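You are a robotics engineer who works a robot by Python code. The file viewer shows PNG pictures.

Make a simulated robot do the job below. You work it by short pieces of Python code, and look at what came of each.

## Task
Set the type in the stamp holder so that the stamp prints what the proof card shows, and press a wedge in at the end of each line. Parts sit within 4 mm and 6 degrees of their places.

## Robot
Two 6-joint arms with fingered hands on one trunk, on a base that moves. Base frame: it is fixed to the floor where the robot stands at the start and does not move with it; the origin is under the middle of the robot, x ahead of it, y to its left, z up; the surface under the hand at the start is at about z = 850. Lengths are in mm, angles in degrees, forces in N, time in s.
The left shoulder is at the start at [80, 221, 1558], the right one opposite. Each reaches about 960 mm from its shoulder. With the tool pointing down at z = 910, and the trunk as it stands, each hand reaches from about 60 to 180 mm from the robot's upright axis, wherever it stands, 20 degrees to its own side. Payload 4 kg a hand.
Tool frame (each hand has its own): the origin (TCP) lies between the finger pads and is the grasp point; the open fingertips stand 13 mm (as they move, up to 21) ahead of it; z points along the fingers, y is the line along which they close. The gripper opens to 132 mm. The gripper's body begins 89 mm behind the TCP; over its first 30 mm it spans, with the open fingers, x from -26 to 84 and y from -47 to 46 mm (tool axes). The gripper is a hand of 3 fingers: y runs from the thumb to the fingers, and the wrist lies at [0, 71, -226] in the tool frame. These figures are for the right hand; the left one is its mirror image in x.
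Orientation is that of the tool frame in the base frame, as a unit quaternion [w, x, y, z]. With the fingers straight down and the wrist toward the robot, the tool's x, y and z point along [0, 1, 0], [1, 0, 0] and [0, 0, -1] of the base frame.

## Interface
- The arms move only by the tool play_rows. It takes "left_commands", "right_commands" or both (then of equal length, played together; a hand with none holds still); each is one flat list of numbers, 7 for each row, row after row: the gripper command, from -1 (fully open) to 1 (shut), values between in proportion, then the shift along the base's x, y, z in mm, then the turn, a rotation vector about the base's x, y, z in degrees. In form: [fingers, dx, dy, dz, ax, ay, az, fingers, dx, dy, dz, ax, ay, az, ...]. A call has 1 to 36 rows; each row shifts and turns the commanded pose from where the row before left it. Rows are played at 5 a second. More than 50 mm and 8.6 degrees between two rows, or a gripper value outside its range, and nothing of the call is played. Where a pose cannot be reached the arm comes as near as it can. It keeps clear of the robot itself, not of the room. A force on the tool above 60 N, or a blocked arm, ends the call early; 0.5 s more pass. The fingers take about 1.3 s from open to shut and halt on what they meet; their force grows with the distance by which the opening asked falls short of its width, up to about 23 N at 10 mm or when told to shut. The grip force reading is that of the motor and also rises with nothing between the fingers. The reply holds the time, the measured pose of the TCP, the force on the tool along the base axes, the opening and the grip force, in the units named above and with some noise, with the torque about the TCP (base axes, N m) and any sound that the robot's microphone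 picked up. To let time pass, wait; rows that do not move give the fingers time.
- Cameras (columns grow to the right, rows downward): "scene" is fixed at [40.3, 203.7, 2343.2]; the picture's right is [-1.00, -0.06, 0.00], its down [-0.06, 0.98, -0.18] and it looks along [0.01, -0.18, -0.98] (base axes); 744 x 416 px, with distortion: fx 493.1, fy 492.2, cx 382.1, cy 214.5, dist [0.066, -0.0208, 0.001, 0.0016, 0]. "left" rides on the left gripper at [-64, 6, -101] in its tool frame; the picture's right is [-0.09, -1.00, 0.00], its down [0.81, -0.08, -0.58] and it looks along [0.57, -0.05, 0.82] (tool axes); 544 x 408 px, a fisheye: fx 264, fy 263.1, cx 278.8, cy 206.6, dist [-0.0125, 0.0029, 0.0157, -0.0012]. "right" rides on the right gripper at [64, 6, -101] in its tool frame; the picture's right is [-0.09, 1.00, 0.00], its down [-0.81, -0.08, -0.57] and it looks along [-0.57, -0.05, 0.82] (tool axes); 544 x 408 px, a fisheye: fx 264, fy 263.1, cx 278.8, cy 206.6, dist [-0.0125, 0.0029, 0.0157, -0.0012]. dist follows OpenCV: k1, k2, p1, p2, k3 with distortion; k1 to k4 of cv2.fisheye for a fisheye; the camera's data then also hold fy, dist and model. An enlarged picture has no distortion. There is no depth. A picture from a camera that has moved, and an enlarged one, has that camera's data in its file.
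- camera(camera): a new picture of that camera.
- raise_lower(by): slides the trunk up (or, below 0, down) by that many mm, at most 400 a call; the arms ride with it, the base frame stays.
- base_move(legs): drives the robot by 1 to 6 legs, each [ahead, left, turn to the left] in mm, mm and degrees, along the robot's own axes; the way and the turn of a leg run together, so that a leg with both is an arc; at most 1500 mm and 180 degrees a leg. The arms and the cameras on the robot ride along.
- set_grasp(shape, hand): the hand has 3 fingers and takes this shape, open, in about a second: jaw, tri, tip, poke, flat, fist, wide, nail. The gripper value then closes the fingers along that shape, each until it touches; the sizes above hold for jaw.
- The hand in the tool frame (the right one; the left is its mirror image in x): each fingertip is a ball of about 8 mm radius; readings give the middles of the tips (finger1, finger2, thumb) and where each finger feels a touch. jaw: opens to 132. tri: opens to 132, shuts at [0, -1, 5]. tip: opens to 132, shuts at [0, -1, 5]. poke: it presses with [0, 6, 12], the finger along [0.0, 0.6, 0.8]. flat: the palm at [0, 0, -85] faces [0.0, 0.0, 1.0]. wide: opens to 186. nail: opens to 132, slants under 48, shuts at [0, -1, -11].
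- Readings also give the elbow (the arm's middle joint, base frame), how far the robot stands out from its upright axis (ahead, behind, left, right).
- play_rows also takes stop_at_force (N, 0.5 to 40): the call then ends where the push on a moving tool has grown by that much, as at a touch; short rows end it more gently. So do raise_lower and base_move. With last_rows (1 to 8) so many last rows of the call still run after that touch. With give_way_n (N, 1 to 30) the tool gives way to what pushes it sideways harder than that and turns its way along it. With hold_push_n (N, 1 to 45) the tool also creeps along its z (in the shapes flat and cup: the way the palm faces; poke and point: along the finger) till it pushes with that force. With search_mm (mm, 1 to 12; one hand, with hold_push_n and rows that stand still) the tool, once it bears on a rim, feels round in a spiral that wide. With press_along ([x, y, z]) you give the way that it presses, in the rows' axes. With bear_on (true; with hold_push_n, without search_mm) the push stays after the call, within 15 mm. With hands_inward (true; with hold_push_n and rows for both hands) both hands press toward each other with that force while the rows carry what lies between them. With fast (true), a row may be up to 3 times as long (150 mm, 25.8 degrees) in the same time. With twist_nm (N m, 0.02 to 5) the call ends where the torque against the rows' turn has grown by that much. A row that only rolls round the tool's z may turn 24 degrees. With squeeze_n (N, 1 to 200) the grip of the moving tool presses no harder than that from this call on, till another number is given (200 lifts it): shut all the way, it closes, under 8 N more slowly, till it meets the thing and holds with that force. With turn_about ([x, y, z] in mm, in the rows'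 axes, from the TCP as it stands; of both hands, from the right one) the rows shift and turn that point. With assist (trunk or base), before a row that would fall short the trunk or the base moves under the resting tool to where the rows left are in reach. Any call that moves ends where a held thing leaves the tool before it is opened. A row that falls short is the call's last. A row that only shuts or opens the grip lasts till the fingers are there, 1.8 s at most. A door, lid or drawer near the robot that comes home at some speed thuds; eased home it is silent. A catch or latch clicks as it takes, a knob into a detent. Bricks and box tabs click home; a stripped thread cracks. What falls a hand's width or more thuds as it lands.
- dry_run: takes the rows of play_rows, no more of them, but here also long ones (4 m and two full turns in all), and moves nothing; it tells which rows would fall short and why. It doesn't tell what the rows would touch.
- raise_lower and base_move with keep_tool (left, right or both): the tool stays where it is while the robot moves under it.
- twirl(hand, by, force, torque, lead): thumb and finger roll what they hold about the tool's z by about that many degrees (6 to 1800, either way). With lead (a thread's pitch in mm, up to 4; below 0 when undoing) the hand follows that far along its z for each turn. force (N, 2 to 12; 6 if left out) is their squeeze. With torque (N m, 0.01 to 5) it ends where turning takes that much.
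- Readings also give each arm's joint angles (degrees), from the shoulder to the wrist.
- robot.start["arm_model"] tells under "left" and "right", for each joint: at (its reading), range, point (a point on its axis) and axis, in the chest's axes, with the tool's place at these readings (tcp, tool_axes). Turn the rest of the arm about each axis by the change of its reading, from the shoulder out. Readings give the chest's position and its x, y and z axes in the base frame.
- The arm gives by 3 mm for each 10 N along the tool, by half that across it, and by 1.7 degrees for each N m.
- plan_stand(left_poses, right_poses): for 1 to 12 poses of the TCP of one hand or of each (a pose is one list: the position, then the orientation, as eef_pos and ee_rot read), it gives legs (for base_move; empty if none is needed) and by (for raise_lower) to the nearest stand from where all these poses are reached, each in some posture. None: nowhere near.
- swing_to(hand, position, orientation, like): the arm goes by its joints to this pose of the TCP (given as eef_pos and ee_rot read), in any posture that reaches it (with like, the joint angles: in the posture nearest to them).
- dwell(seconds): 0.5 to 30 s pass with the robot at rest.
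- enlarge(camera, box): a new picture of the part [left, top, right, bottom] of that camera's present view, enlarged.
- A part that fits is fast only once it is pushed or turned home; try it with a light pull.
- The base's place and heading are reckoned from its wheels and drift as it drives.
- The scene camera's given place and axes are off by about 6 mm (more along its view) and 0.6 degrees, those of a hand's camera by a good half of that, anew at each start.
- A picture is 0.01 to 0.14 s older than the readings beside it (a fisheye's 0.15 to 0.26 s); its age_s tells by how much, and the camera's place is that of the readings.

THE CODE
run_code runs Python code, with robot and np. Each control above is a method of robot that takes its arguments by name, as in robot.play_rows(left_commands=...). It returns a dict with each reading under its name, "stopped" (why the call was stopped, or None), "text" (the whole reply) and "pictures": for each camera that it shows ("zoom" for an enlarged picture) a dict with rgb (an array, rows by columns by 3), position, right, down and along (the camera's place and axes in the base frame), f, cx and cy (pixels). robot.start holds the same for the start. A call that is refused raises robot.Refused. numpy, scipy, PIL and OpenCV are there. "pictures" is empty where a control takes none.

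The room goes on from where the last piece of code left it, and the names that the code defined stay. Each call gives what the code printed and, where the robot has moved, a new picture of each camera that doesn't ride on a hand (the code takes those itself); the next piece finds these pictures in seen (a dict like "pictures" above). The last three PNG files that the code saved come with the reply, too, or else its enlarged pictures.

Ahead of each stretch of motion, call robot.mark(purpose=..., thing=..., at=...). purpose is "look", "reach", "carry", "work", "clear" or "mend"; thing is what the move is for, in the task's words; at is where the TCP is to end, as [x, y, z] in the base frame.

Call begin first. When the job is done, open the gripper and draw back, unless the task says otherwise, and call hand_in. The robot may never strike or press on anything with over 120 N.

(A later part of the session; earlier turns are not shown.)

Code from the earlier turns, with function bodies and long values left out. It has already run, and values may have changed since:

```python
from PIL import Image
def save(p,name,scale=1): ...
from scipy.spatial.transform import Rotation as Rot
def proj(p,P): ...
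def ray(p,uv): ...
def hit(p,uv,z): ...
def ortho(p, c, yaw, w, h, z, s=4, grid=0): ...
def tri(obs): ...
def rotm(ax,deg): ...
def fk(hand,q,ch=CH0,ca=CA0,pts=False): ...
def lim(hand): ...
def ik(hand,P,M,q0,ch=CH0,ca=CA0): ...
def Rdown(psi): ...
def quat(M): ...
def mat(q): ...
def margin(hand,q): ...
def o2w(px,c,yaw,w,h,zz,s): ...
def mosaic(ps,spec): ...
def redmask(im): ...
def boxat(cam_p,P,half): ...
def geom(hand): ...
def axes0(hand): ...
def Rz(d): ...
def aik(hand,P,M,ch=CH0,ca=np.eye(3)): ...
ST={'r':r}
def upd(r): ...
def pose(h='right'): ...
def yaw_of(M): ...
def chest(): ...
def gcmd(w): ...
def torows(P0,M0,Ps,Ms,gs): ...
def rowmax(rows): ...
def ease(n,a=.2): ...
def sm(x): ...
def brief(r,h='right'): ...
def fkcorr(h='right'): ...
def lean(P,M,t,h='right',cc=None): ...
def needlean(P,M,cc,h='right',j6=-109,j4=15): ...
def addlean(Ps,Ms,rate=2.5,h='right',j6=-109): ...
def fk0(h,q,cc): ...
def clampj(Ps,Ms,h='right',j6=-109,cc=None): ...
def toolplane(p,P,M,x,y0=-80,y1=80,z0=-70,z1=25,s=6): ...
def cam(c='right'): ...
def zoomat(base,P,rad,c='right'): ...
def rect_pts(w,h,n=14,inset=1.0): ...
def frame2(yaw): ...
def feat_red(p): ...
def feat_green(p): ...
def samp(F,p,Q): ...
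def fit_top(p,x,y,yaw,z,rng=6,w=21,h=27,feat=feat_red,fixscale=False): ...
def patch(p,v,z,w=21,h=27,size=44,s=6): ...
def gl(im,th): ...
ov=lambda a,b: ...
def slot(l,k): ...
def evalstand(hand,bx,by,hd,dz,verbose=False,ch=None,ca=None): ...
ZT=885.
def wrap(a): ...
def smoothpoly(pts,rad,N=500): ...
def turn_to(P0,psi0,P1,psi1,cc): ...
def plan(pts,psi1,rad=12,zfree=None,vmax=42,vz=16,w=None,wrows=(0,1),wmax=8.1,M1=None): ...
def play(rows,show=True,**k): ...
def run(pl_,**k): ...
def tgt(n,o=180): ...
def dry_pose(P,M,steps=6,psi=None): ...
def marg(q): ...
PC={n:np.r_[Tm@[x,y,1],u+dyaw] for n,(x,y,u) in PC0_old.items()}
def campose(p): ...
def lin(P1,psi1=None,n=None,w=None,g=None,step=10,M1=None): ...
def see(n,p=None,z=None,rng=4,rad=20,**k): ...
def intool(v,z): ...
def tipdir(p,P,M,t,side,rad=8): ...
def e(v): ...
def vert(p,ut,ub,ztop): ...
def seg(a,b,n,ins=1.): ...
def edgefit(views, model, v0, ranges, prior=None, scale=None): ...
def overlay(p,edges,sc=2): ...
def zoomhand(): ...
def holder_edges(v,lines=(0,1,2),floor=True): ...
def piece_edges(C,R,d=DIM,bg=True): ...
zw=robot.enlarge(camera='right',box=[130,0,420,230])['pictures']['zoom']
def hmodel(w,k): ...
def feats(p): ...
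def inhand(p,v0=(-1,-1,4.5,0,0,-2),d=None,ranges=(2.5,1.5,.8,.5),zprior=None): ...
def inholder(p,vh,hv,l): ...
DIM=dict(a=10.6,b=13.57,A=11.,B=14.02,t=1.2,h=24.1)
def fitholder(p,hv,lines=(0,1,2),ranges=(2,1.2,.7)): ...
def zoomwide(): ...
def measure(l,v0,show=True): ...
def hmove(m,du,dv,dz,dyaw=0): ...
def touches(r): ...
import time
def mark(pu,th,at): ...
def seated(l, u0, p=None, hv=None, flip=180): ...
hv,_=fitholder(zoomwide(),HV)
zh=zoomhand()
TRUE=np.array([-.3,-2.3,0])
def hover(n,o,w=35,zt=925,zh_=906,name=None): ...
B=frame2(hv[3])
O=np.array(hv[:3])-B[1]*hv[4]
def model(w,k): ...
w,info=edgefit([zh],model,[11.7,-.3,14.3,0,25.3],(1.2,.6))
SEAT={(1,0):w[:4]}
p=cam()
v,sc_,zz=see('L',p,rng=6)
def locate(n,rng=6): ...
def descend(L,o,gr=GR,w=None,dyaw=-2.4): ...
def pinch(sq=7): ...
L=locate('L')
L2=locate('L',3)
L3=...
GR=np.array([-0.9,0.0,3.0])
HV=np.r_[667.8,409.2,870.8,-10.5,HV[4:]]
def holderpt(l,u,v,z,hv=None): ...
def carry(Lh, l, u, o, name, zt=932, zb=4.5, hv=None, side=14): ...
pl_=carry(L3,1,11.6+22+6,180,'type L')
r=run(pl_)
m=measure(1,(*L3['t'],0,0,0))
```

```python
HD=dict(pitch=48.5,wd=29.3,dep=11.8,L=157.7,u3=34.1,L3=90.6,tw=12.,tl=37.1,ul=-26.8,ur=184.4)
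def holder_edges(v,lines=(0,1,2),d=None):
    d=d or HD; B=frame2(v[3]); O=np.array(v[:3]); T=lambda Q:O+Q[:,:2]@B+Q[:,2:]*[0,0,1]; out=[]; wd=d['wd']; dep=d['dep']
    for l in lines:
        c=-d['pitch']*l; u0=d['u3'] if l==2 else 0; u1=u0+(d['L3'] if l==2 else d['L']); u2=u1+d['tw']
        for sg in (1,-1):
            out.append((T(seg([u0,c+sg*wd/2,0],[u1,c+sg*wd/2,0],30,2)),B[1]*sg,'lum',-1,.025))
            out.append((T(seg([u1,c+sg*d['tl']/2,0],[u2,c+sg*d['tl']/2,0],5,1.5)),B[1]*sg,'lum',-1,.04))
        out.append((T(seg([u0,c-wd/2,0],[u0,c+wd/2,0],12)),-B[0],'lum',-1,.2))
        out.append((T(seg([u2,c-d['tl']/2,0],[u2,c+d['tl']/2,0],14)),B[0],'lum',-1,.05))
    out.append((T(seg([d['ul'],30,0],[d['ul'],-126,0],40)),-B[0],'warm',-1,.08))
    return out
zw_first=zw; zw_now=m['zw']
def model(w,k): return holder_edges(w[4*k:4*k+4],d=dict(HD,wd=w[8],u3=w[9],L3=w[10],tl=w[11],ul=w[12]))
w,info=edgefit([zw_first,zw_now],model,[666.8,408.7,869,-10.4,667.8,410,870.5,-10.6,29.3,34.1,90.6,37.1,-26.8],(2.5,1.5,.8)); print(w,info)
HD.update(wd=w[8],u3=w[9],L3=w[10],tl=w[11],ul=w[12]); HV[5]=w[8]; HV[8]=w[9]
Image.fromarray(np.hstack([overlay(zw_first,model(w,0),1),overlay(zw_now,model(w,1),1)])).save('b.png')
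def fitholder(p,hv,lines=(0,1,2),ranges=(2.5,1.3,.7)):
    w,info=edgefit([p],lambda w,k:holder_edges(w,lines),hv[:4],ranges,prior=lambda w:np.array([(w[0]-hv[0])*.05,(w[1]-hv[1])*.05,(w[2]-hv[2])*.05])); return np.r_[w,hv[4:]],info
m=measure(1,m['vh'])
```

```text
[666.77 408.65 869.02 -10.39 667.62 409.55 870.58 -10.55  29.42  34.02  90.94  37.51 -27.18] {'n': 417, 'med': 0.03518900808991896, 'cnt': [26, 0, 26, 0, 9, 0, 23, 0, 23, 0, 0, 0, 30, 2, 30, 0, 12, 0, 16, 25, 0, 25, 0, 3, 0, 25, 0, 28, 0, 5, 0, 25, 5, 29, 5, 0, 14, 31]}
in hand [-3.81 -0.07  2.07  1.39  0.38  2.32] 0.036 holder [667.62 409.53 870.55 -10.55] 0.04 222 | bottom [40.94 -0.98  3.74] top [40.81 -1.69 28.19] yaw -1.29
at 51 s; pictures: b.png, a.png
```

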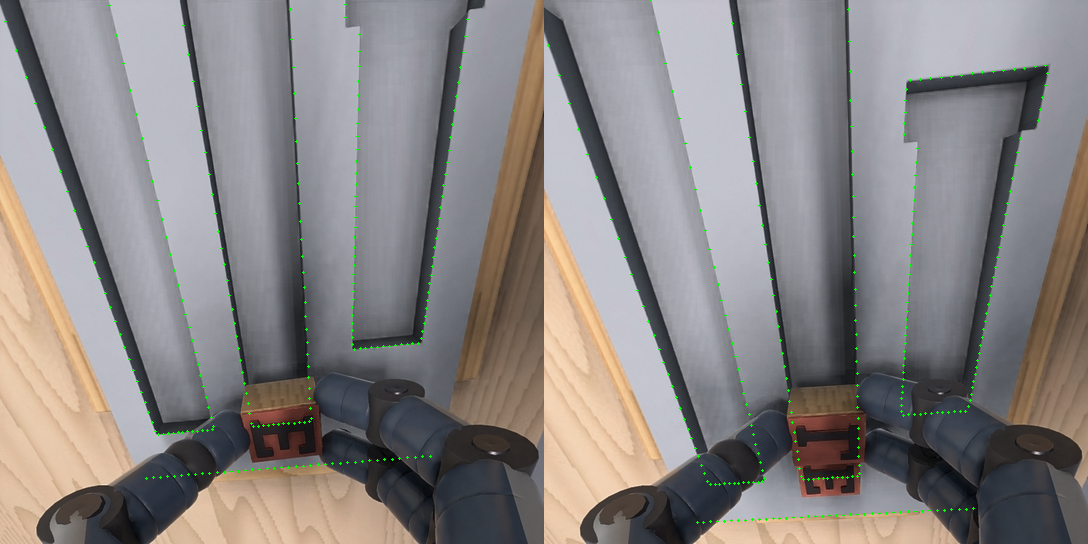

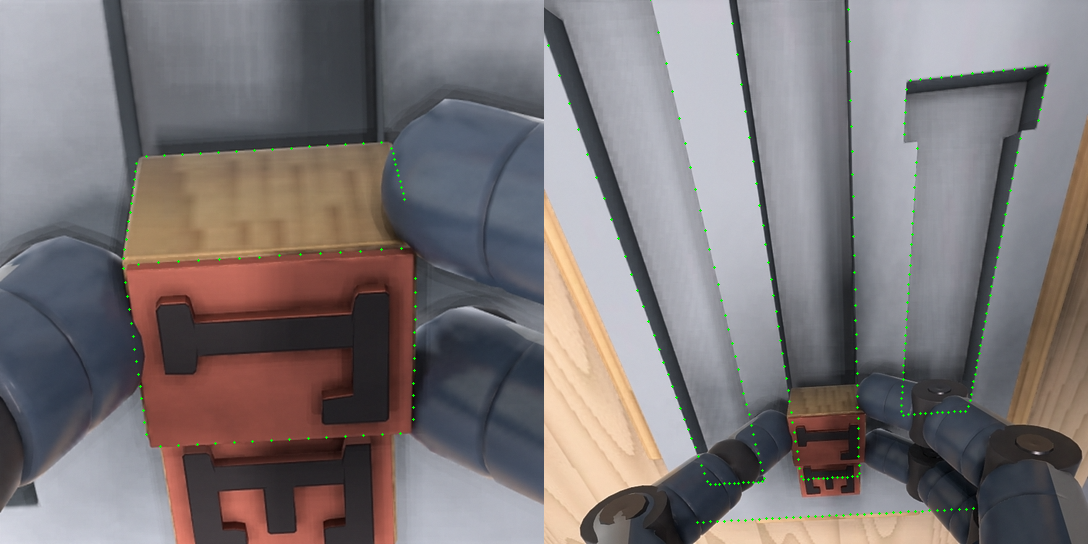

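```python
def correction(m,u,z,v=0,tilt=True):
    # shift and turn of the tool that put the piece's foot at (u,v,z), upright and square
    P,M=campose(m['zh']); hv=m['hv']; B=np.vstack([frame2(hv[3]),[0,0,1]]); vh=m['vh']
    R=M@Rot.from_rotvec(np.radians(vh[3:])).as_matrix(); Bt=P+M@vh[:3]+R@[0,0,m.get('h',DIM['h'])]
    Rt=Rdown(yaw_of(R)-m['dy']); rv=Rot.from_matrix(Rt@R.T).as_rotvec()
    if tilt is not True: rv[:2]*=tilt
    Q=Rot.from_rotvec(rv).as_matrix(); shift=(np.array([u,v,z])-m['bot'])@B
    return Bt+shift+Q@(P-Bt)-P,np.degrees(rv)
def insert(m,u,zend,gap=3.5,v=0,F=4):
    z1=max(1.2,m['bot'][2]-1.5); d,rv=correction(m,u+gap,z1,v,tilt=.8); B=frame2(m['hv'][3]); D=z1-zend
    rows=[1,*(d*.7),*(rv*.7),1,*(d*.3),*(rv*.3)]
    for f in (.2,.4,.4): rows+=[1,0,0,-D*f,0,0,0]
    r=play(rows,stop_at_force=F,show=False); print('insert',d,rv,r['stopped'],r['right_contact_force']); return r
def slide(m,u,zend=None,F=6,v=None):
    du=u-(m['bot'][0]+m['top'][0])/2; dz=0 if zend is None else zend-m['bot'][2]; dv=0 if v is None else v-m['bot'][1]
    d=hmove(m,du,dv,dz); rows=[]
    for f in (.55,.3,.15): rows+=[1,*(d*f)]
    r=play(rows,stop_at_force=F,show=False); print('slide',round(du,2),round(dz,2),r['stopped'],r['right_contact_force'],touches(r)); return r
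ut=11.6+22
r=insert(m,ut,-8.5); time.sleep(.3); m=measure(1,m['vh'])
if r['stopped'] is None and m['bot'][2]<-5:
    r=slide(m,ut-.4,-9.3); time.sleep(.3); m=measure(1,m['vh'])
```

```text
insert [ 2.34  3.36 -1.51] [0.47 1.28 1.29] None [0.1, -0.6, 0.0]
in hand [-3.82  0.01  1.98  1.07  0.26  2.26] 0.032 holder [667.85 409.84 869.82 -10.57] 0.05 228 | bottom [37.1   0.46 -6.56] top [37.08  0.45 17.9 ] yaw -0.09
slide -3.89 -2.74 None [-0.2, -1.5, 3.2] ['right_touch: [[8.1, 13.4, 4.9], [-10.7, 13.5, 7.2], [0.0, -16.4, 6.5]]']
in hand [-4.64  0.02  2.62  1.35  2.38  2.45] 0.033 holder [667.44 410.08 871.15 -10.51] 0.06 222 | bottom [ 35.45   0.52 -10.07] top [34.47  0.26 14.37] yaw -0.29
at 53 s; pictures: scene, a.png
```

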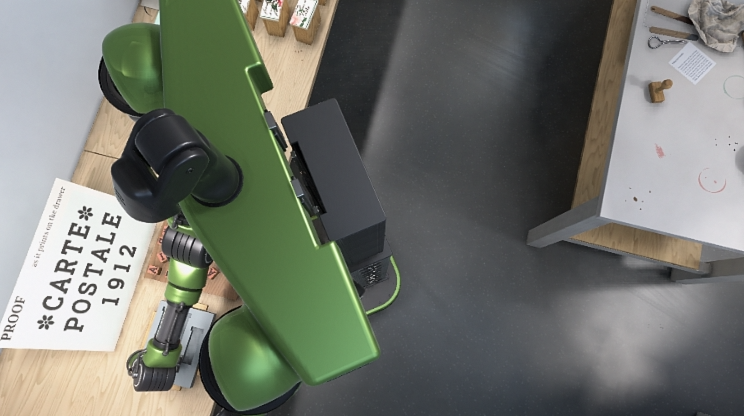

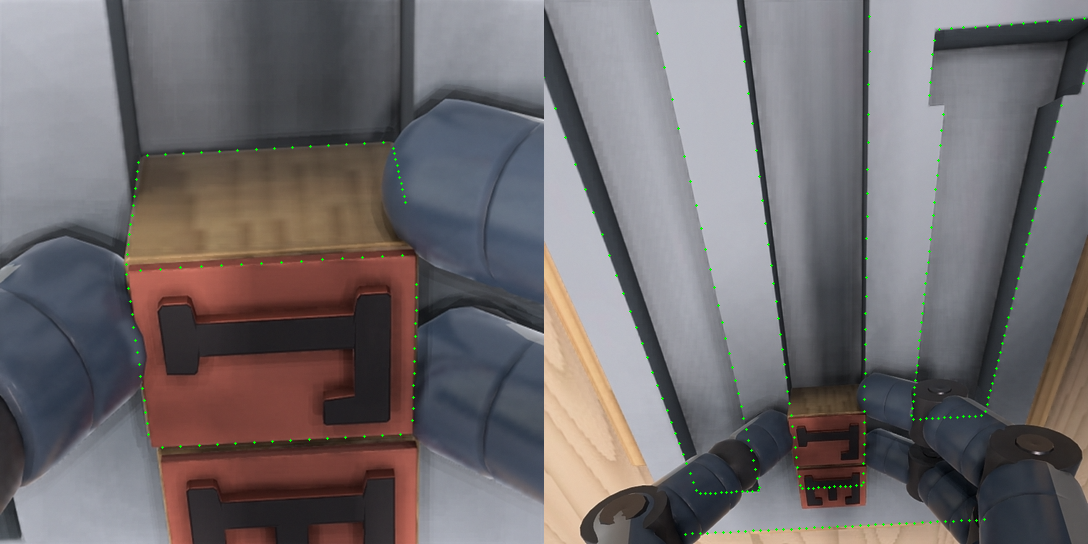

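```python
def release(name,l,k,u0,w=33,flip=180):
    mark('clear',name,pose()[0]+[0,0,30]); r=play([gcmd(w),0,0,0,0,0,0],show=False); time.sleep(.3)
    hv,_=fitholder(zoomwide(),HV); zh=zoomhand(); w_,info,E=seated(l,u0,zh,hv,flip); SEAT[(l,k)]=w_
    print('released',r['right_grip_width'],touches(r),'seated u,v,z,yaw',w_,round(info['med'],3)); Image.fromarray(overlay(zh,E,1)).save('s.png'); return w_
def hover(n,o,w=35,zt=922,zh_=905,name=None,dyaw=-1.5):
    T_,psi=tgt(n,o); T_=T_+TRUE; psi+=dyaw; P,M=pose(); mark('reach',name or 'type '+n[0],T_+[0,0,889])
    return plan([[P[0],P[1],zt],T_+[0,0,zt],T_+[0,0,zh_]],psi,rad=[(14,50),(50,12)],w=w,wrows=(.2,.7),zfree=905)
def fetch(n,o,name,w=35,gr=None,dyaw=-1.5,sq=7):
    gr=GR if gr is None else np.array(gr,float)
    pl_=hover(n,o,w=w,name=name,dyaw=dyaw); r=run(pl_,show=False); assert r['stopped'] is None,r['stopped']
    L=locate(n); print(n,'rows',pl_['n'],'turn',round(pl_['dpsi']),'seen at',L['t'],round(L['sc']),round(L['dz'],1),'map error',L['v'][:3]-PC[n])
    assert L['sc']>15 and abs(L['dz'])<5; PC[n]=L['v'][:3].copy()
    r=descend(L,o,gr,dyaw=dyaw); L2=locate(n,3); print('before closing',r['stopped'],touches(r),L2['t'],round(L2['dz'],1))
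    assert r['stopped'] is None and abs(L2['t'][0]-gr[0])<1.6 and abs(L2['t'][2]-gr[2])<1.8
    r=pinch(sq); L3=locate(n,3); print('held',L3['t'],round(L3['dz'],1),round(wrap(L3['v'][2]+o-yaw_of(L3['M'])),1)); assert 21<r['right_grip_width']<27
    return L3
release('type L',1,1,35)
L3=fetch('A2',180,'type A'); save(zoomhand(),'b.png')
```

```text
released 33.7 ['right_touch: [[14.3, 23.5, 14.4], [-7.8, 22.8, 14.6], [2.5, -28.2, 14.4]]'] seated u,v,z,yaw [33.92  0.08 14.34 -0.  ] 0.021
A2 rows 11 turn 60 seen at [-2.05 -1.1  19.86] 27 0.6 map error [ 0.71 -1.95  0.25]
descend [ -0.27   1.47 -16.87] [ 0.31 -0.14  0.11]
before closing None [] [1.32 1.21 2.06] -2.3
Traceback (most recent call last):
  File "code50", line 19, in <module>
    L3=fetch('A2',180,'type A'); save(zoomhand(),'b.png')
  File "code50", line 15, in fetch
    assert r['stopped'] is None and abs(L2['t'][0]-gr[0])<1.6 and abs(L2['t'][2]-gr[2])<1.8
           ^^^^^^^^^^^^^^^^^^^^^^^^^^^^^^^^^^^^^^^^^^^^^^^^^^^^^^^^^^^^^^^^^^^^^^^^^^^^^^^^
AssertionError
at 59 s; pictures: scene, s.png
```

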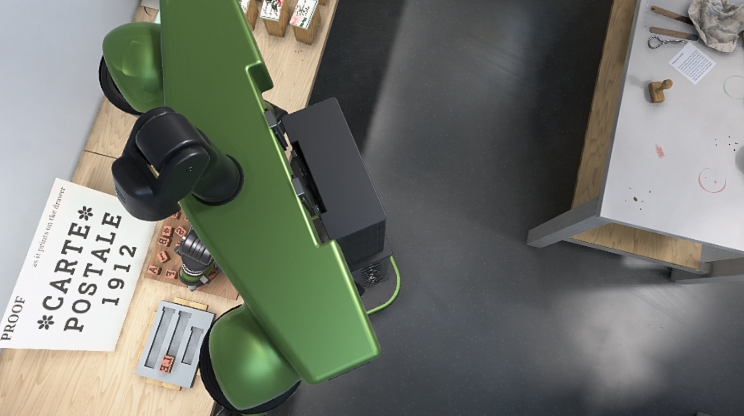

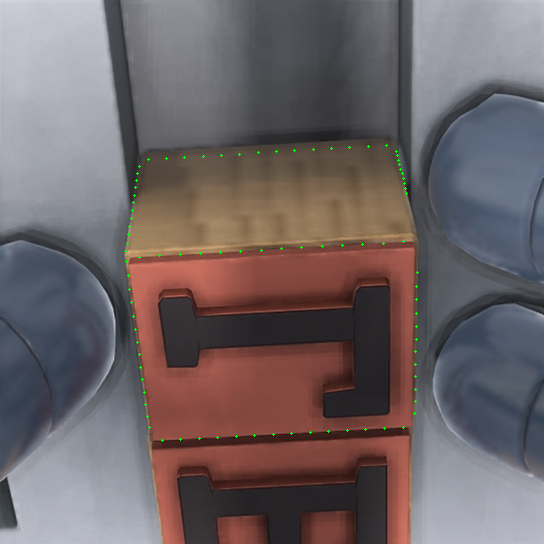

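```python
def locate(n,rng=6,o=None,wz=.7):
    time.sleep(.25); p=cam(); v,sc_,zz=see(n,p,rng=rng,rad=24); P,M=campose(zz)
    k=round(wrap(yaw_of(M)-v[2])/90)*90; d=dict(DIM,h=24.1)
    if abs(k)==90: d=dict(d,a=DIM['b'],b=DIM['a'],A=DIM['B'],B=DIM['A'])
    def model(w,_): return piece_edges(w[:3],Rdown(w[3]+k),d,bg=False)
    w,info=edgefit([zz],model,[v[0],v[1],ZT,v[2]],(1.2,.7,.45),prior=lambda w:np.full(3,(w[2]-ZT)*.02))
    zf=wz*w[2]+(1-wz)*ZT; X=zz['position']+(w[:3]-zz['position'])*(zf-zz['position'][2])/(w[2]-zz['position'][2])
    Image.fromarray(overlay(zz,model(w,0),1)).save('l.png')
    return dict(X=X,v=np.array([X[0],X[1],w[3]]),sc=sc_,P=P,M=M,t=M.T@(X-P),zz=zz,dz=w[2]-ZT,med=info['med'])
L2=locate('A2',3); print(L2['t'],L2['dz'],L2['med'],L2['v'],wrap(L2['v'][2]-yaw_of(L2['M']))); brief(ST['r']); save(zoomhand(),'b.png')
```

```text
[0.61 1.21 2.22] -1.8394538785014447 0.03205537704107325 [529.9  134.77  53.15] -178.88274411162104
t 59.1 stop None pos [528.9, 138.0, 886.8] yaw -128.2 zax [-0.003, 0.003, -1.0] F [0.5, 0.3, -0.1] w 34.8 gf 0.1 q [-39.0, -23.5, 0.0, 105.3, -12.8, -43.2, -159.7] tips [[11.7, 25.0, 4.8], [-12.0, 26.2, 5.0], [0.5, -26.2, 4.4]]
at 59 s; pictures: l.png, b.png
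```

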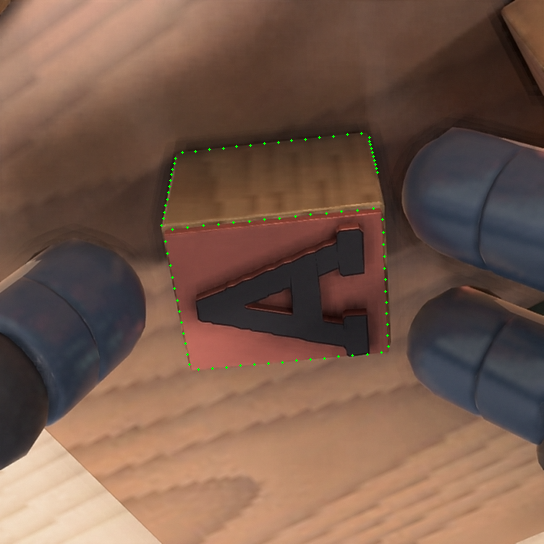

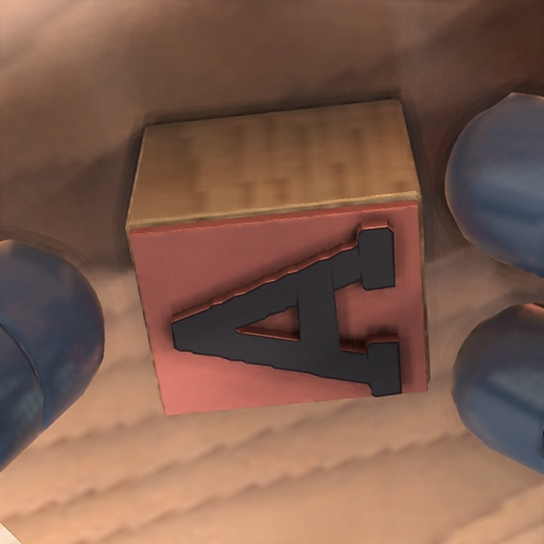

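```python
def closeon(n,L2,gr,o,sq=7):
    e=L2['t']-gr; e[1]*=.7
    rows=[]
    if abs(e[0])>.9 or abs(e[2])>.9 or abs(e[1])>1.2: rows+=[ST['g'],*(L2['M']@e*.8),0,0,0]
    r=play(rows+[1,0,0,0,0,0,0],squeeze_n=sq,show=False); L3=locate(n,3)
    print('held',L3['t'],round(L3['dz'],1),round(wrap(L3['v'][2]+o-yaw_of(L3['M'])),1),r['right_grip_width'],touches(r)); return L3
def fetch(n,o,name,w=35,gr=None,dyaw=-1.5,sq=7):
    gr=GR if gr is None else np.array(gr,float)
    pl_=hover(n,o,w=w,name=name,dyaw=dyaw); r=run(pl_,show=False); assert r['stopped'] is None,r['stopped']
    time.sleep(.3); L=locate(n); print(n,'rows',pl_['n'],'turn',round(pl_['dpsi']),'seen at',L['t'],round(L['sc']),round(L['dz'],1),round(L['med'],3),'map error',L['v'][:3]-PC[n])
    assert L['sc']>12 and abs(L['dz'])<4; PC[n]=L['v'][:3].copy()
    r=descend(L,o,gr,dyaw=dyaw); L2=locate(n,3); print('before closing',r['stopped'],touches(r),L2['t'],round(L2['dz'],1))
    assert r['stopped'] is None and np.abs(L2['t']-gr).max()<3
    L3=closeon(n,L2,gr,o,sq); assert 21<ST['r']['right_grip_width']<27 or n=='Fa'
    return L3
def put(L3,l,k,o,name,zin=-8.0,zend=-8.3,ut=None,w=33,over=.5):
    ut=ut or (SEAT[(l,k-1)][0]+22.15 if k else 11.5)
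    pl_=carry(L3,l,ut+6,o,name); r=run(pl_,show=False); assert r['stopped'] is None,r['stopped']
    time.sleep(.5); m=measure(l,(*L3['t'],0,0,-wrap(L3['v'][2]+o-yaw_of(L3['M'])))); ST['m']=m
    assert abs(m['bot'][1])<4 and 1<m['bot'][2]<9 and abs(m['dy'])<5
    r=insert(m,ut,zin); time.sleep(.4); m=measure(l,m['vh']); ST['m']=m
    assert r['stopped'] is None and m['bot'][2]<-3.5
    r=slide(m,ut-over,zend); time.sleep(.4); m=measure(l,m['vh']); ST['m']=m
    return m
L3=closeon('A2',L2,GR,180)
m=put(L3,1,2,180,'type A')
```

```text
held [0.22 0.09 0.7 ] 0.5 3.6 25.5 ['right_touch: [[11.3, 12.4, 5.0], [-9.6, 15.0, 4.8], [-0.3, -14.0, 4.8]]']
in hand [ 0.2   0.08  0.95  0.44  0.47 -3.53] 0.016 holder [669.01 408.07 870.98 -10.58] 0.084 247 | bottom [61.81 -1.73  3.75] top [61.46 -1.9  28.2 ] yaw 0.02
insert [ 2.2   1.58 -1.5 ] [ 0.69  0.21 -0.01] stopped in row 5 (right hand): the force on the tool changed by as much as was asked; the commanded pose now lies on the row's line, as far along as the tool got [-0.5, -0.2, 0.2]
in hand [ 0.36  1.13 -0.84  6.31  0.16 -4.15] 0.021 holder [669.07 410.05 873.22 -10.45] 0.054 233 | bottom [60.82  2.62  1.18] top [60.84  0.11 25.51] yaw 0.52
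Traceback (most recent call last):
  File "code52", line 27, in <module>
    m=put(L3,1,2,180,'type A')
  File "code52", line 23, in put
    assert r['stopped'] is None and m['bot'][2]<-3.5
           ^^^^^^^^^^^^^^^^^^^^^^^^^^^^^^^^^^^^^^^^^
AssertionError
at 66 s; pictures: scene, l.png, a.png
```

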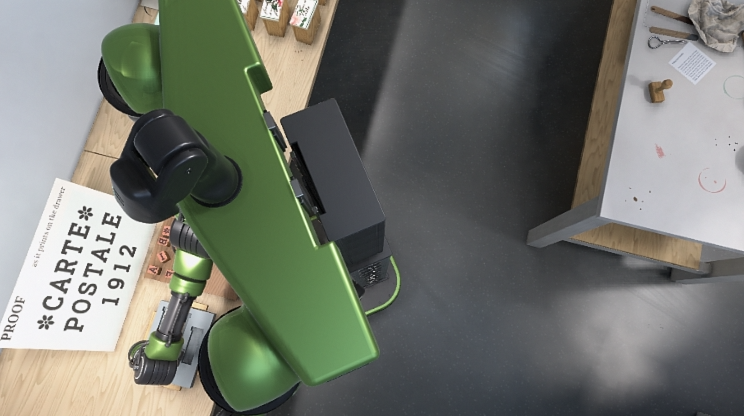

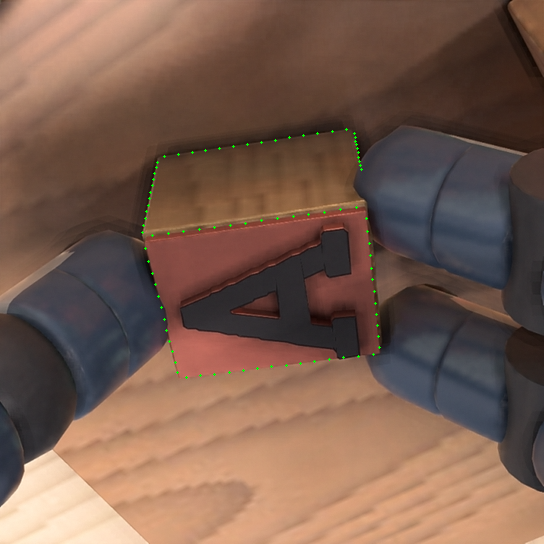

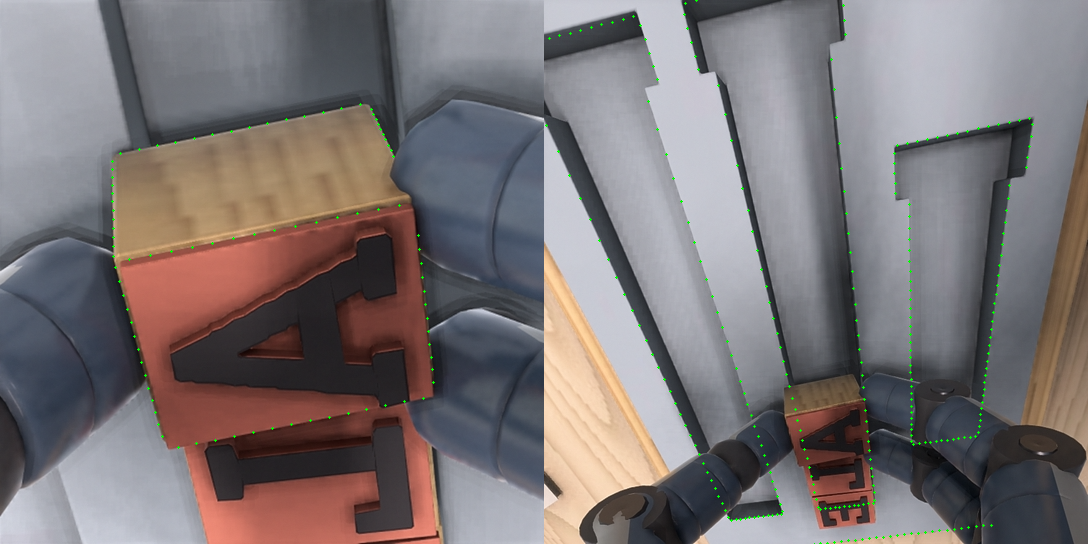

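```python
import os,glob,json
fs=sorted(glob.glob('*_zoom.png'),key=os.path.getmtime)[-4:]; print(fs); im=Image.open(fs[1]); print(im.info)
m=ST['m']
def model(w,k): return holder_edges(w[:4],d=dict(HD,L=w[4],L3=w[5],tl=w[6],wd=w[7],ul=w[8]))
w,info=edgefit([m['zw']],model,[*m['hv'][:4],HD['L'],HD['L3'],HD['tl'],HD['wd'],HD['ul']],(3,1.5,.8)); print(w,info)
Image.fromarray(overlay(m['zw'],model(w,0),2)).save('a.png')
Image.open(fs[1]).resize((1088,1088)).save('b.png')
```

```text
[]
Traceback (most recent call last):
  File "code53", line 3, in <module>
    fs=sorted(glob.glob('*_zoom.png'),key=os.path.getmtime)[-4:]; print(fs); im=Image.open(fs[1]); print(im.info)
                                                                                           ~~^^^
IndexError: list index out of range
at 66 s; pictures: none, as the robot has not moved
```

```python
m=ST['m']
def model(w,k): return holder_edges(w[:4],d=dict(HD,L=w[4],L3=w[5],tl=w[6],wd=w[7],ul=w[8]))
w,info=edgefit([m['zw']],model,[*m['hv'][:4],HD['L'],HD['L3'],HD['tl'],HD['wd'],HD['ul']],(3,1.5,.8)); print(w,info)
Image.fromarray(overlay(m['zw'],model(w,0),2)).save('a.png')
print(ST['r']['text'])
for i in range(3):
    zw_=zoomwide(); hv,info=fitholder(zw_,HV); print(hv[:4],info['med'],zw_['position'],zw_['age_s'])
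# free tilt
def model2(w,k):
    E=holder_edges(w[:4]); R=Rot.from_rotvec(np.radians([w[4],w[5],0])).as_matrix(); c=holderpt(1,60,0,0)
    return [((Q-c)@R.T+c,N,f,s_,t) for Q,N,f,s_,t in E]
w2,info=edgefit([m['zw']],model2,[*m['hv'][:4],0,0],(2,1.2,.7)); print(w2,info['med'])
```

```text
[669.08 410.21 873.21 -10.45 158.69  91.07  37.48  29.39 -27.06] {'n': 231, 'med': 0.05603778395709361, 'cnt': [24, 0, 25, 5, 12, 8, 25, 5, 27, 2, 5, 0, 29, 5, 26, 5, 0, 14, 14]}
time: 66.1
left_eef_pos: [415.2, 529.2, 1040.5]
left_ee_rot: [0.181, 0.42, 0.818, 0.349]
left_contact_force: [0.5, -0.3, 0.4]
left_moment: [-0.03, 0.0, 0.01]
left_grip_width: 132.1
left_grasp_force: 0.1
left_shape: jaw
left_fingertips: [[-11.6, 74.3, 4.7], [12.2, 74.0, 5.0], [0.1, -75.4, 4.1]]
left_joint angles: [29.6, -23.9, 0.0, 128.3, 2.5, -98.4, -20.4]
left_elbow: [134.1, 175.3, 1200.9]
right_eef_pos: [612.1, 360.0, 897.2]
right_ee_rot: [0.001, -0.614, 0.789, 0.005]
right_contact_force: [-0.5, -0.2, 0.2]
right_moment: [0.0, 0.01, 0.03]
right_grip_width: 25.8
right_grasp_force: 7.3
right_shape: tip
right_fingertips: [[12.1, 20.1, 5.1], [-11.9, 20.3, 4.9], [0.6, -21.5, 2.5]]
right_touch: [[10.8, 13.6, 4.3], [-8.5, 15.5, 5.1], [1.6, -14.2, 3.6]]
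right_joint angles: [-46.6, 23.5, 0.0, 55.1, -40.4, -79.3, -84.1]
right_elbow: [448.4, 57.0, 1228.1]
right joints allow a turn about the tool's z of: [60.0, -70.0]
trunk travel left (down, up): [-811.0, 29.0]
robot x, y, heading: [226.7, 43.7, 27.0]
stands out: [543.0, 290.0, 386.0, 321.0]
chest position: [228.8, 43.8, 1557.3]
chest axes: [[0.8916, 0.4527, -0.0018], [-0.4527, 0.8916, -0.0009], [0.0012, 0.0016, 1.0]]
stopped in row 5 (right hand): the force on the tool changed by as much as was asked; the commanded pose now lies on the row's line, as far along as the tool got
[669.07 410.05 873.23 -10.46] 0.05591935739597957 [591.3 297.1 998.7] 0.235
[669.08 410.05 873.23 -10.46] 0.05750078436760632 [591.3 297.1 998.7] 0.235
[669.07 410.06 873.23 -10.45] 0.05685994667165079 [591.3 297.1 998.7] 0.235
[669.1  410.   873.24 -10.47   0.09   0.01] 0.052381148387947205
at 66 s; pictures: a.png
```

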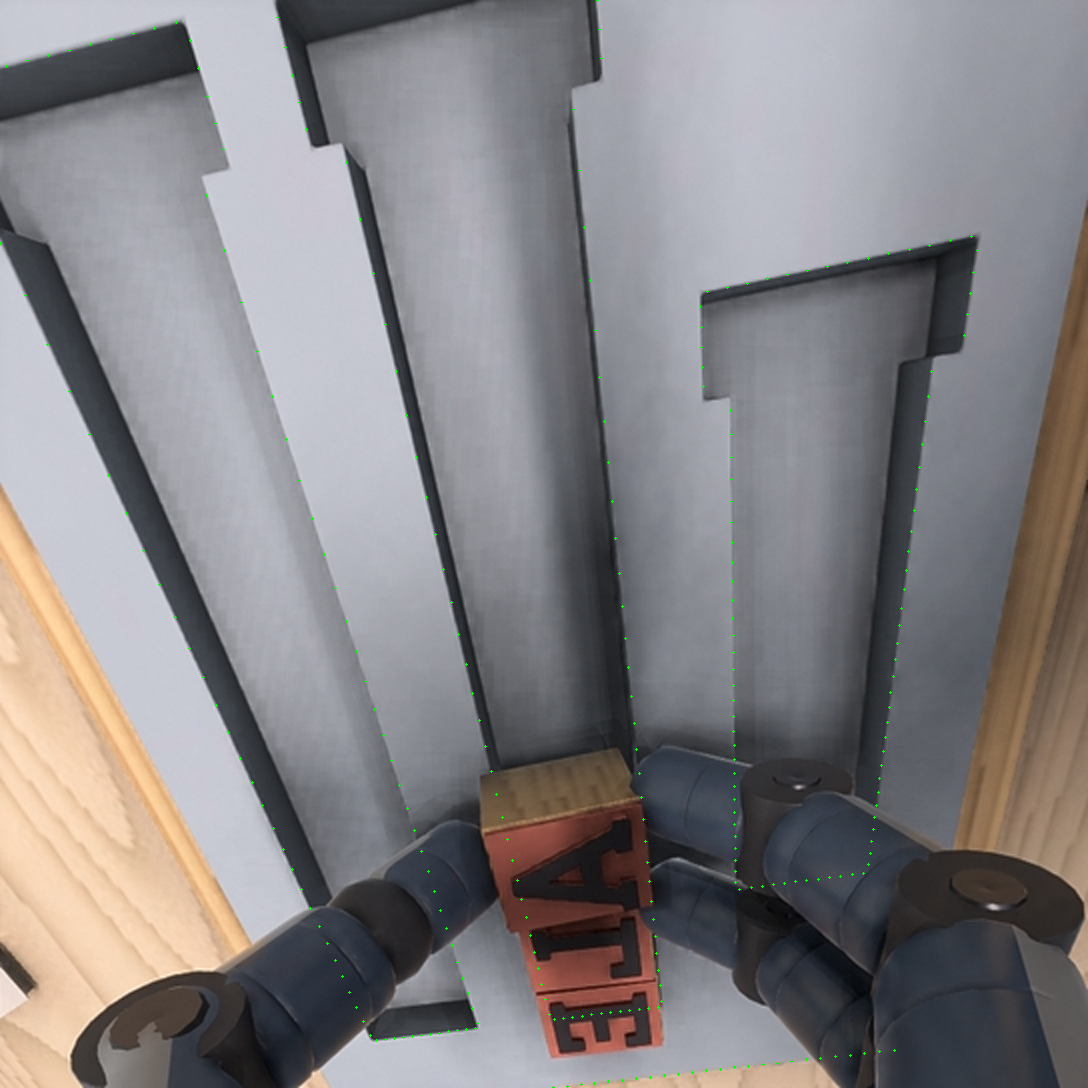

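```python
HD.update(L=158.7,L3=91.0,tl=37.5,wd=29.4,ul=-27.1)
def settle(s=.5): return upd(robot.dwell(seconds=s))
for i in range(2):
    r=settle(); print(r['right_eef_pos'],r['right_contact_force']); m=measure(1,m['vh'])
```

```text
[610.9, 359.1, 897.6] [1.0, 0.7, 0.3]
in hand [ 0.36  1.07 -0.82  6.18  0.15 -4.13] 0.018 holder [668.71 409.27 871.18 -10.52] 0.05 238 | bottom [61.53  2.76  2.27] top [61.55  0.26 26.6 ] yaw 0.49
[610.9, 359.1, 897.8] [-0.1, 0.1, -0.2]
in hand [ 0.36  1.06 -0.82  6.17  0.13 -4.16] 0.021 holder [668.43 409.32 871.46 -10.52] 0.05 239 | bottom [61.43  2.93  2.11] top [61.46  0.43 26.44] yaw 0.52
at 67 s; pictures: scene, a.png
```

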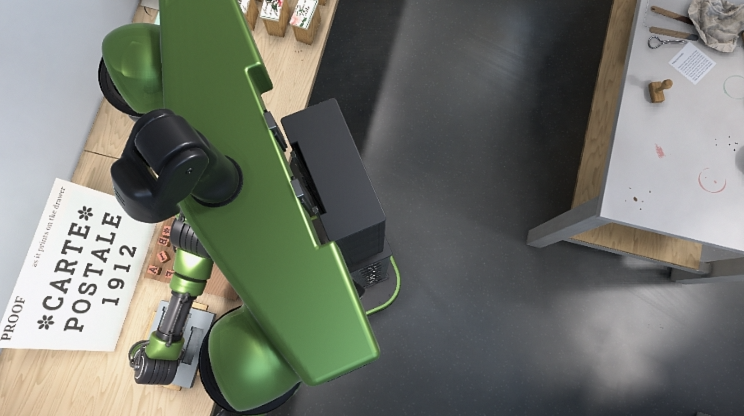

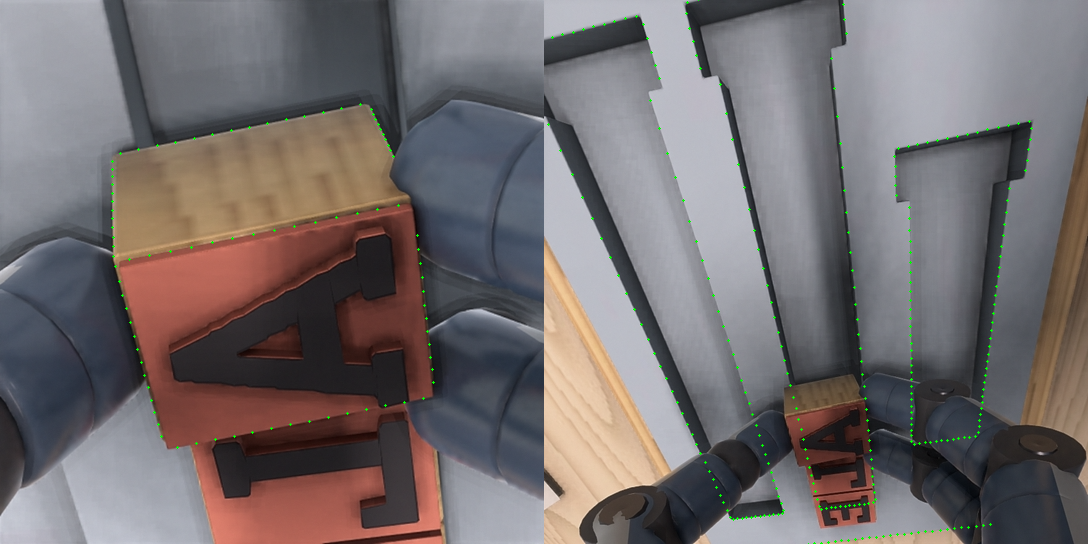

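```python
HV[:4]=[668.2,409.3,871.0,-10.52]
def align(m,u,z=1.8,v=0,tilt=.8):
    d,rv=correction(m,u,z,v,tilt=tilt)
    r=play([1,*(d*.6),*(rv*.6),1,*(d*.4),*(rv*.4)],show=False); print('align',d,rv); settle(); return r
def lower(m,u,zend,v=0,F=4):
    d=hmove(m,u-m['bot'][0],v-m['bot'][1],0,-m['dy']); D=m['bot'][2]-zend; dv=hmove(m,0,v-m['bot'][1],0,-m['dy']); du=d-dv
    rows=[1,*(dv+[0,0,-min(1.,D*.1),0,0,0])]; D-=min(1.,D*.1)
    for f in (.3,.4,.3): rows+=[1,*(du*f+[0,0,-D*f,0,0,0])]
    r=play(rows,stop_at_force=F,show=False); print('lower',d[:2],r['stopped'],r['right_contact_force'],touches(r)); settle(); return r
ut=SEAT[(1,1)][0]+22.15
mark('mend','type A',holderpt(1,ut,0,17))
align(m,ut+4,2.2); m=measure(1,m['vh'])
if abs(m['bot'][1])<.9:
    r=lower(m,ut+3,-7.5); m=measure(1,m['vh'])
```

```text
align [-0.73  1.54  0.13] [ 0.82  4.61 -0.52]
in hand [ 0.41  1.05 -0.89  6.2   0.11 -4.09] 0.023 holder [668.55 410.05 871.69 -10.55] 0.049 233 | bottom [60.03  0.23  2.26] top [60.04 -0.34 26.71] yaw -0.09
lower [-0.05  0.99] stopped in row 4 (right hand): the force on the tool changed by as much as was asked; the commanded pose now lies on the row's line, as far along as the tool got [-2.1, 0.4, 1.5] ['right_touch: [[12.1, 13.4, 3.8], [-9.7, 14.6, 5.3], [1.6, -14.6, 4.0]]']
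in hand [ 0.37  1.23 -0.83  6.15 -0.04 -4.44] 0.02 holder [667.33 409.03 871.09 -10.52] 0.067 208 | bottom [58.31 -0.16 -5.45] top [58.44 -0.74 19.  ] yaw 0.31
at 71 s; pictures: scene, a.png
```

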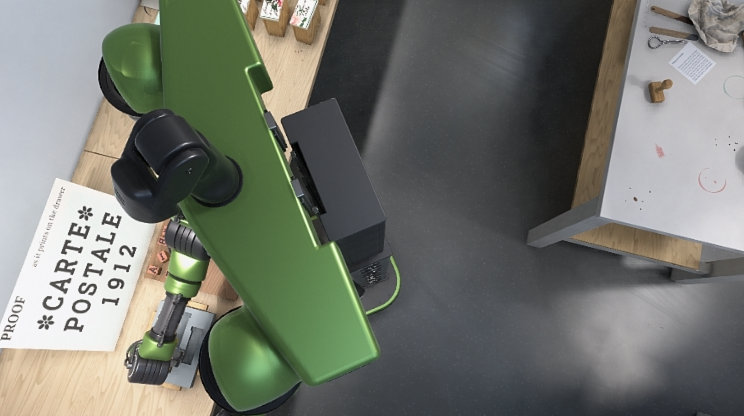

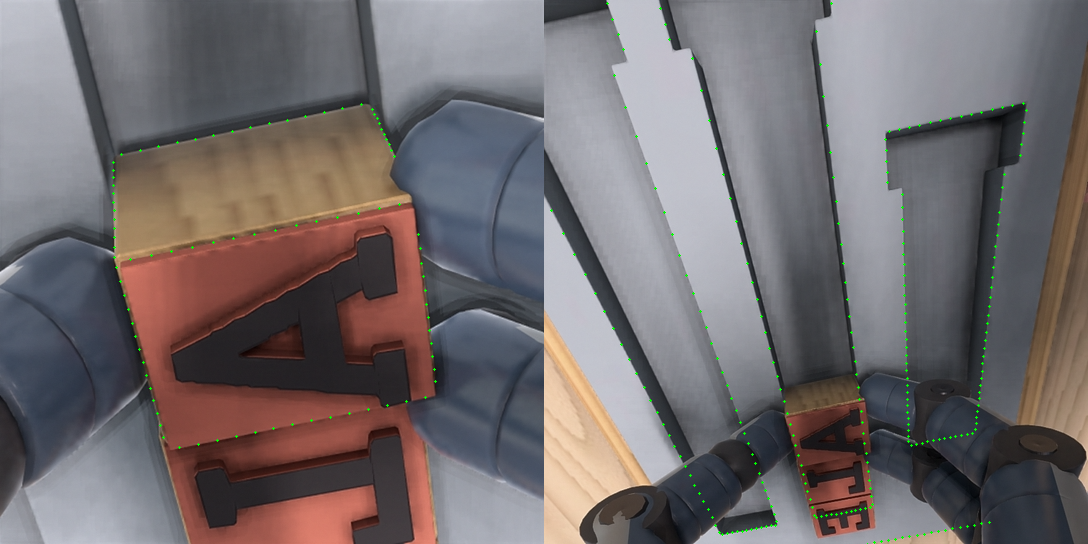

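```python
mark('carry','type A',holderpt(1,ut,0,17))
r=slide(m,ut-.5,None,F=7); settle(); m=measure(1,m['vh'])
def release(name,l,k,u0,w=33,flip=180):
    mark('clear',name,pose()[0]+[0,0,30]); r=play([gcmd(w),0,0,0,0,0,0]+[gcmd(w),0,0,0,0,0,0]*2,show=False)
    hv,_=fitholder(zoomwide(),HV); zh=zoomhand(); w_,info,E=seated(l,u0,zh,hv,flip); SEAT[(l,k)]=w_
    print('released',r['right_grip_width'],touches(r),'seated u,v,z,yaw',w_,round(info['med'],3)); Image.fromarray(overlay(zh,E,1)).save('s.png'); return w_
if abs(m['bot'][0]-ut)<1.5: release('type A',1,2,ut)
```

```text
slide -2.81 0 None [-3.0, -0.6, 3.0] ['right_touch: [[11.4, 13.3, 3.9], [-10.4, 14.9, 3.3], [0.6, -15.2, 7.2]]']
in hand [ 0.4   1.36 -0.9   6.06  0.19 -4.4 ] 0.021 holder [668.23 409.61 872.32 -10.51] 0.073 217 | bottom [56.18  0.37 -5.48] top [56.19 -0.17 18.97] yaw 0.22
released 32.2 ['right_touch: [-, -, [0.3, -25.1, 13.9]]'] seated u,v,z,yaw [56.19 -0.33 14.12  0.13] 0.021
at 73 s; pictures: scene, a.png, s.png
```

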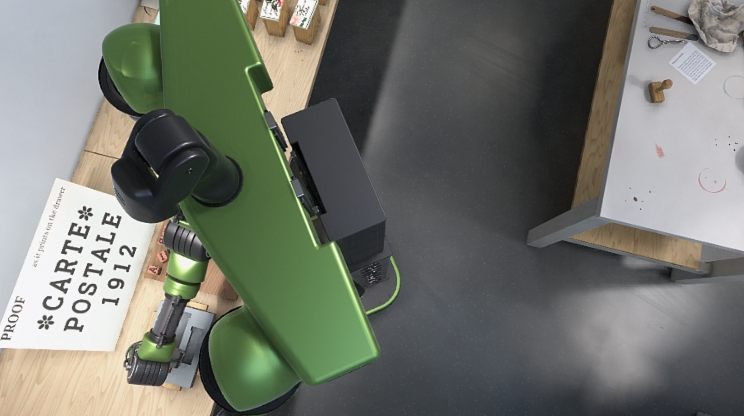

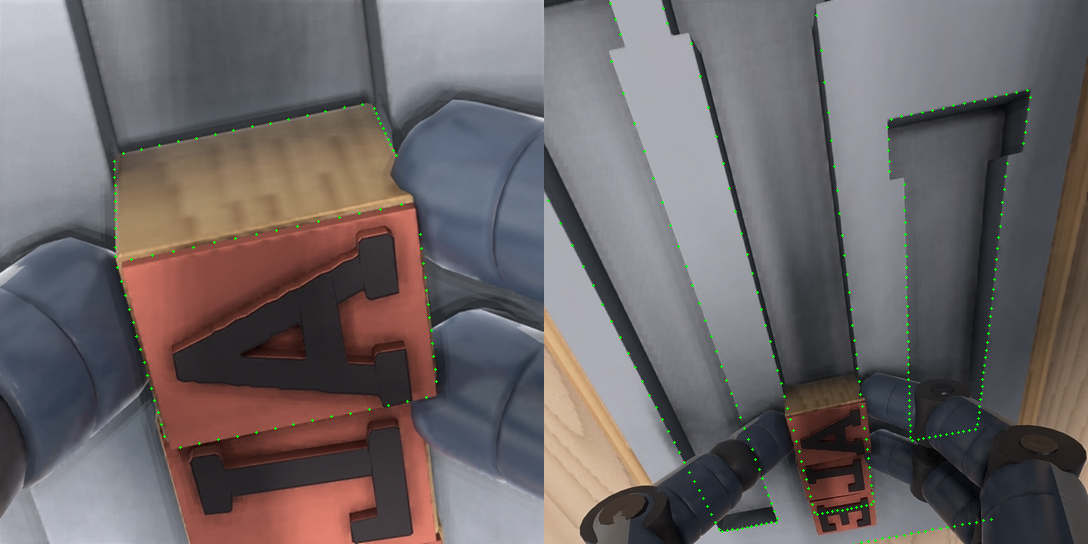

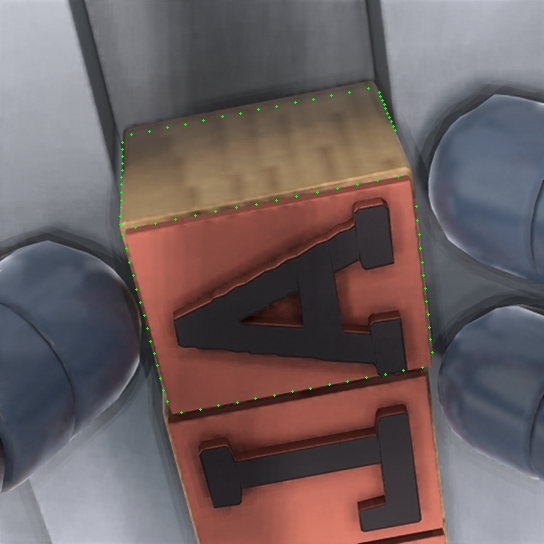

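```python
def still(n=2): return [ST['g'],0,0,0,0,0,0]*n
def descend(L,o,gr=GR,w=None,dyaw=-1.5):
    psi=L['v'][2]+o+dyaw; Mg=Rdown(psi); Pg=L['X']-Mg@gr; d=Pg-L['P']; rv=np.degrees(Rot.from_matrix(Mg@L['M'].T).as_rotvec())
    g=ST['g'] if w is None else gcmd(w); rows=[]
    for fx,fz in ((.6,.15),(.4,.25),(0,.32),(0,.28)): rows+=[g,d[0]*fx,d[1]*fx,d[2]*fz,*(rv*fx)]
    r=play(rows,stop_at_force=4,show=False); settle(); return r
def fetch(n,o,name,w=35,gr=None,dyaw=-1.5,sq=7,zt=922):
    gr=GR if gr is None else np.array(gr,float)
    pl_=hover(n,o,w=w,name=name,dyaw=dyaw,zt=zt); r=run(pl_,show=False); assert r['stopped'] is None,r['stopped']
    settle(); L=locate(n); print(n,'rows',pl_['n'],'turn',round(pl_['dpsi']),'seen at',L['t'],round(L['sc']),round(L['dz'],1),round(L['med'],3),'map error',L['v'][:3]-PC[n])
    assert L['sc']>12 and abs(L['dz'])<4; PC[n]=L['v'][:3].copy()
    r=descend(L,o,gr,dyaw=dyaw); L2=locate(n,3); ST['L']=L2; print('before closing',r['stopped'],touches(r),L2['t'],round(L2['dz'],1))
    assert r['stopped'] is None and np.abs(L2['t']-gr).max()<3
    L3=closeon(n,L2,gr,o,sq); ST['L']=L3; assert 21<ST['r']['right_grip_width']<27 or n=='Fa'
    return L3
def seat(m,ut,zend,over=.5,v=0,F=5,gap=2.5):
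    dv=hmove(m,0,v-m['bot'][1],0,-m['dy']); D=m['bot'][2]-zend; u=(m['bot'][0]+m['top'][0])/2
    d1=hmove(m,min(0,ut+gap-u),0,0); d2=hmove(m,ut-over-u,0,0)-d1; z0=min(1.,max(0,m['bot'][2]-1.2)); D-=z0
    rows=[1,*(dv+[0,0,-z0,0,0,0])]
    for fu,fz in ((.4,.25),(.4,.4),(.2,.3)): rows+=[1,*(d1*fu+[0,0,-D*fz,0,0,0])]
    rows+=[1,*(d2*.6+[0,0,-D*.05,0,0,0]),1,*(d2*.4)]
    r=play(rows,stop_at_force=F,show=False); print('seat',r['stopped'],r['right_contact_force'],touches(r)); settle(); return r
def put(L3,l,k,o,name,zend=-8.2,ut=None,over=.5,v=0):
    ut=ut or (SEAT[(l,k-1)][0]+22.25 if k else 11.5); ST['ut']=ut
    pl_=carry(L3,l,ut+5.5,o,name,zb=3.5); r=run(pl_,show=False); assert r['stopped'] is None,r['stopped']
    settle(); m=measure(l,(*L3['t'],0,0,-wrap(L3['v'][2]+o-yaw_of(L3['M'])))); ST['m']=m
    assert abs(m['bot'][1])<4 and 0.5<m['bot'][2]<9 and abs(m['dy'])<5
    for i in range(2):
        if abs(m['bot'][1]-v)>.8 or abs(m['dy'])>1.6 or abs(m['bot'][1]-m['top'][1])>.9:
            align(m,ut+4,2.2,v); m=measure(l,m['vh']); ST['m']=m
    assert abs(m['bot'][1]-v)<=.8
    zend=max(zend,-(m['vh'][2]+6.5))
    r=seat(m,ut,zend,over,v); m=measure(l,m['vh']); ST['m']=m
    return m
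def done(m,ut): return m['bot'][2]<-3.5 and abs((m['bot'][0]+m['top'][0])/2-ut)<1.3
L3=fetch('T1',180,'type T',w=34)
m=put(L3,1,3,180,'type T')
if done(m,ST['ut']): release('type T',1,3,ST['ut'])
```

```text
T1 rows 11 turn 3 seen at [-1.13 -0.05 18.54] 40 0.3 0.026 map error [ 1.23 -0.2  -0.58]
before closing None [] [-2.44 -1.16  2.97] 0.2
held [-1.32  1.07  2.06] 2.8 2.7 24.6 ['right_touch: [[11.0, 13.9, 5.2], [-10.9, 15.6, 5.4], [0.1, -12.8, 4.2]]']
in hand [-1.34  0.93  2.68  1.26  0.38 -1.95] 0.019 holder [669.44 408.8  870.94 -10.58] 0.056 225 | bottom [84.42  0.89  1.84] top [84.15  0.44 26.3 ] yaw -0.48
align [-0.15  1.8   0.34] [0.65 0.74 0.49]
in hand [-1.33  0.94  2.66  1.26  0.36 -1.96] 0.022 holder [668.74 410.68 871.71 -10.54] 0.057 227 | bottom [83.02 -0.34  2.31] top [82.94 -0.47 26.77] yaw 0.06
seat None [-0.3, -0.8, -0.3] ['right_touch: [[10.6, 13.8, 4.8], [-10.8, 14.5, 5.2], [0.3, -12.7, 4.6]]']
in hand [-1.34  0.94  2.74  1.13  0.22 -2.01] 0.016 holder [668.67 409.76 871.59 -10.48] 0.068 227 | bottom [78.18 -0.2  -8.2 ] top [78.15 -0.32 16.26] yaw 0.05
released 32.4 [] seated u,v,z,yaw [78.57 -0.38 14.21 -0.41] 0.016
at 89 s; pictures: scene, l.png, a.png, s.png
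```

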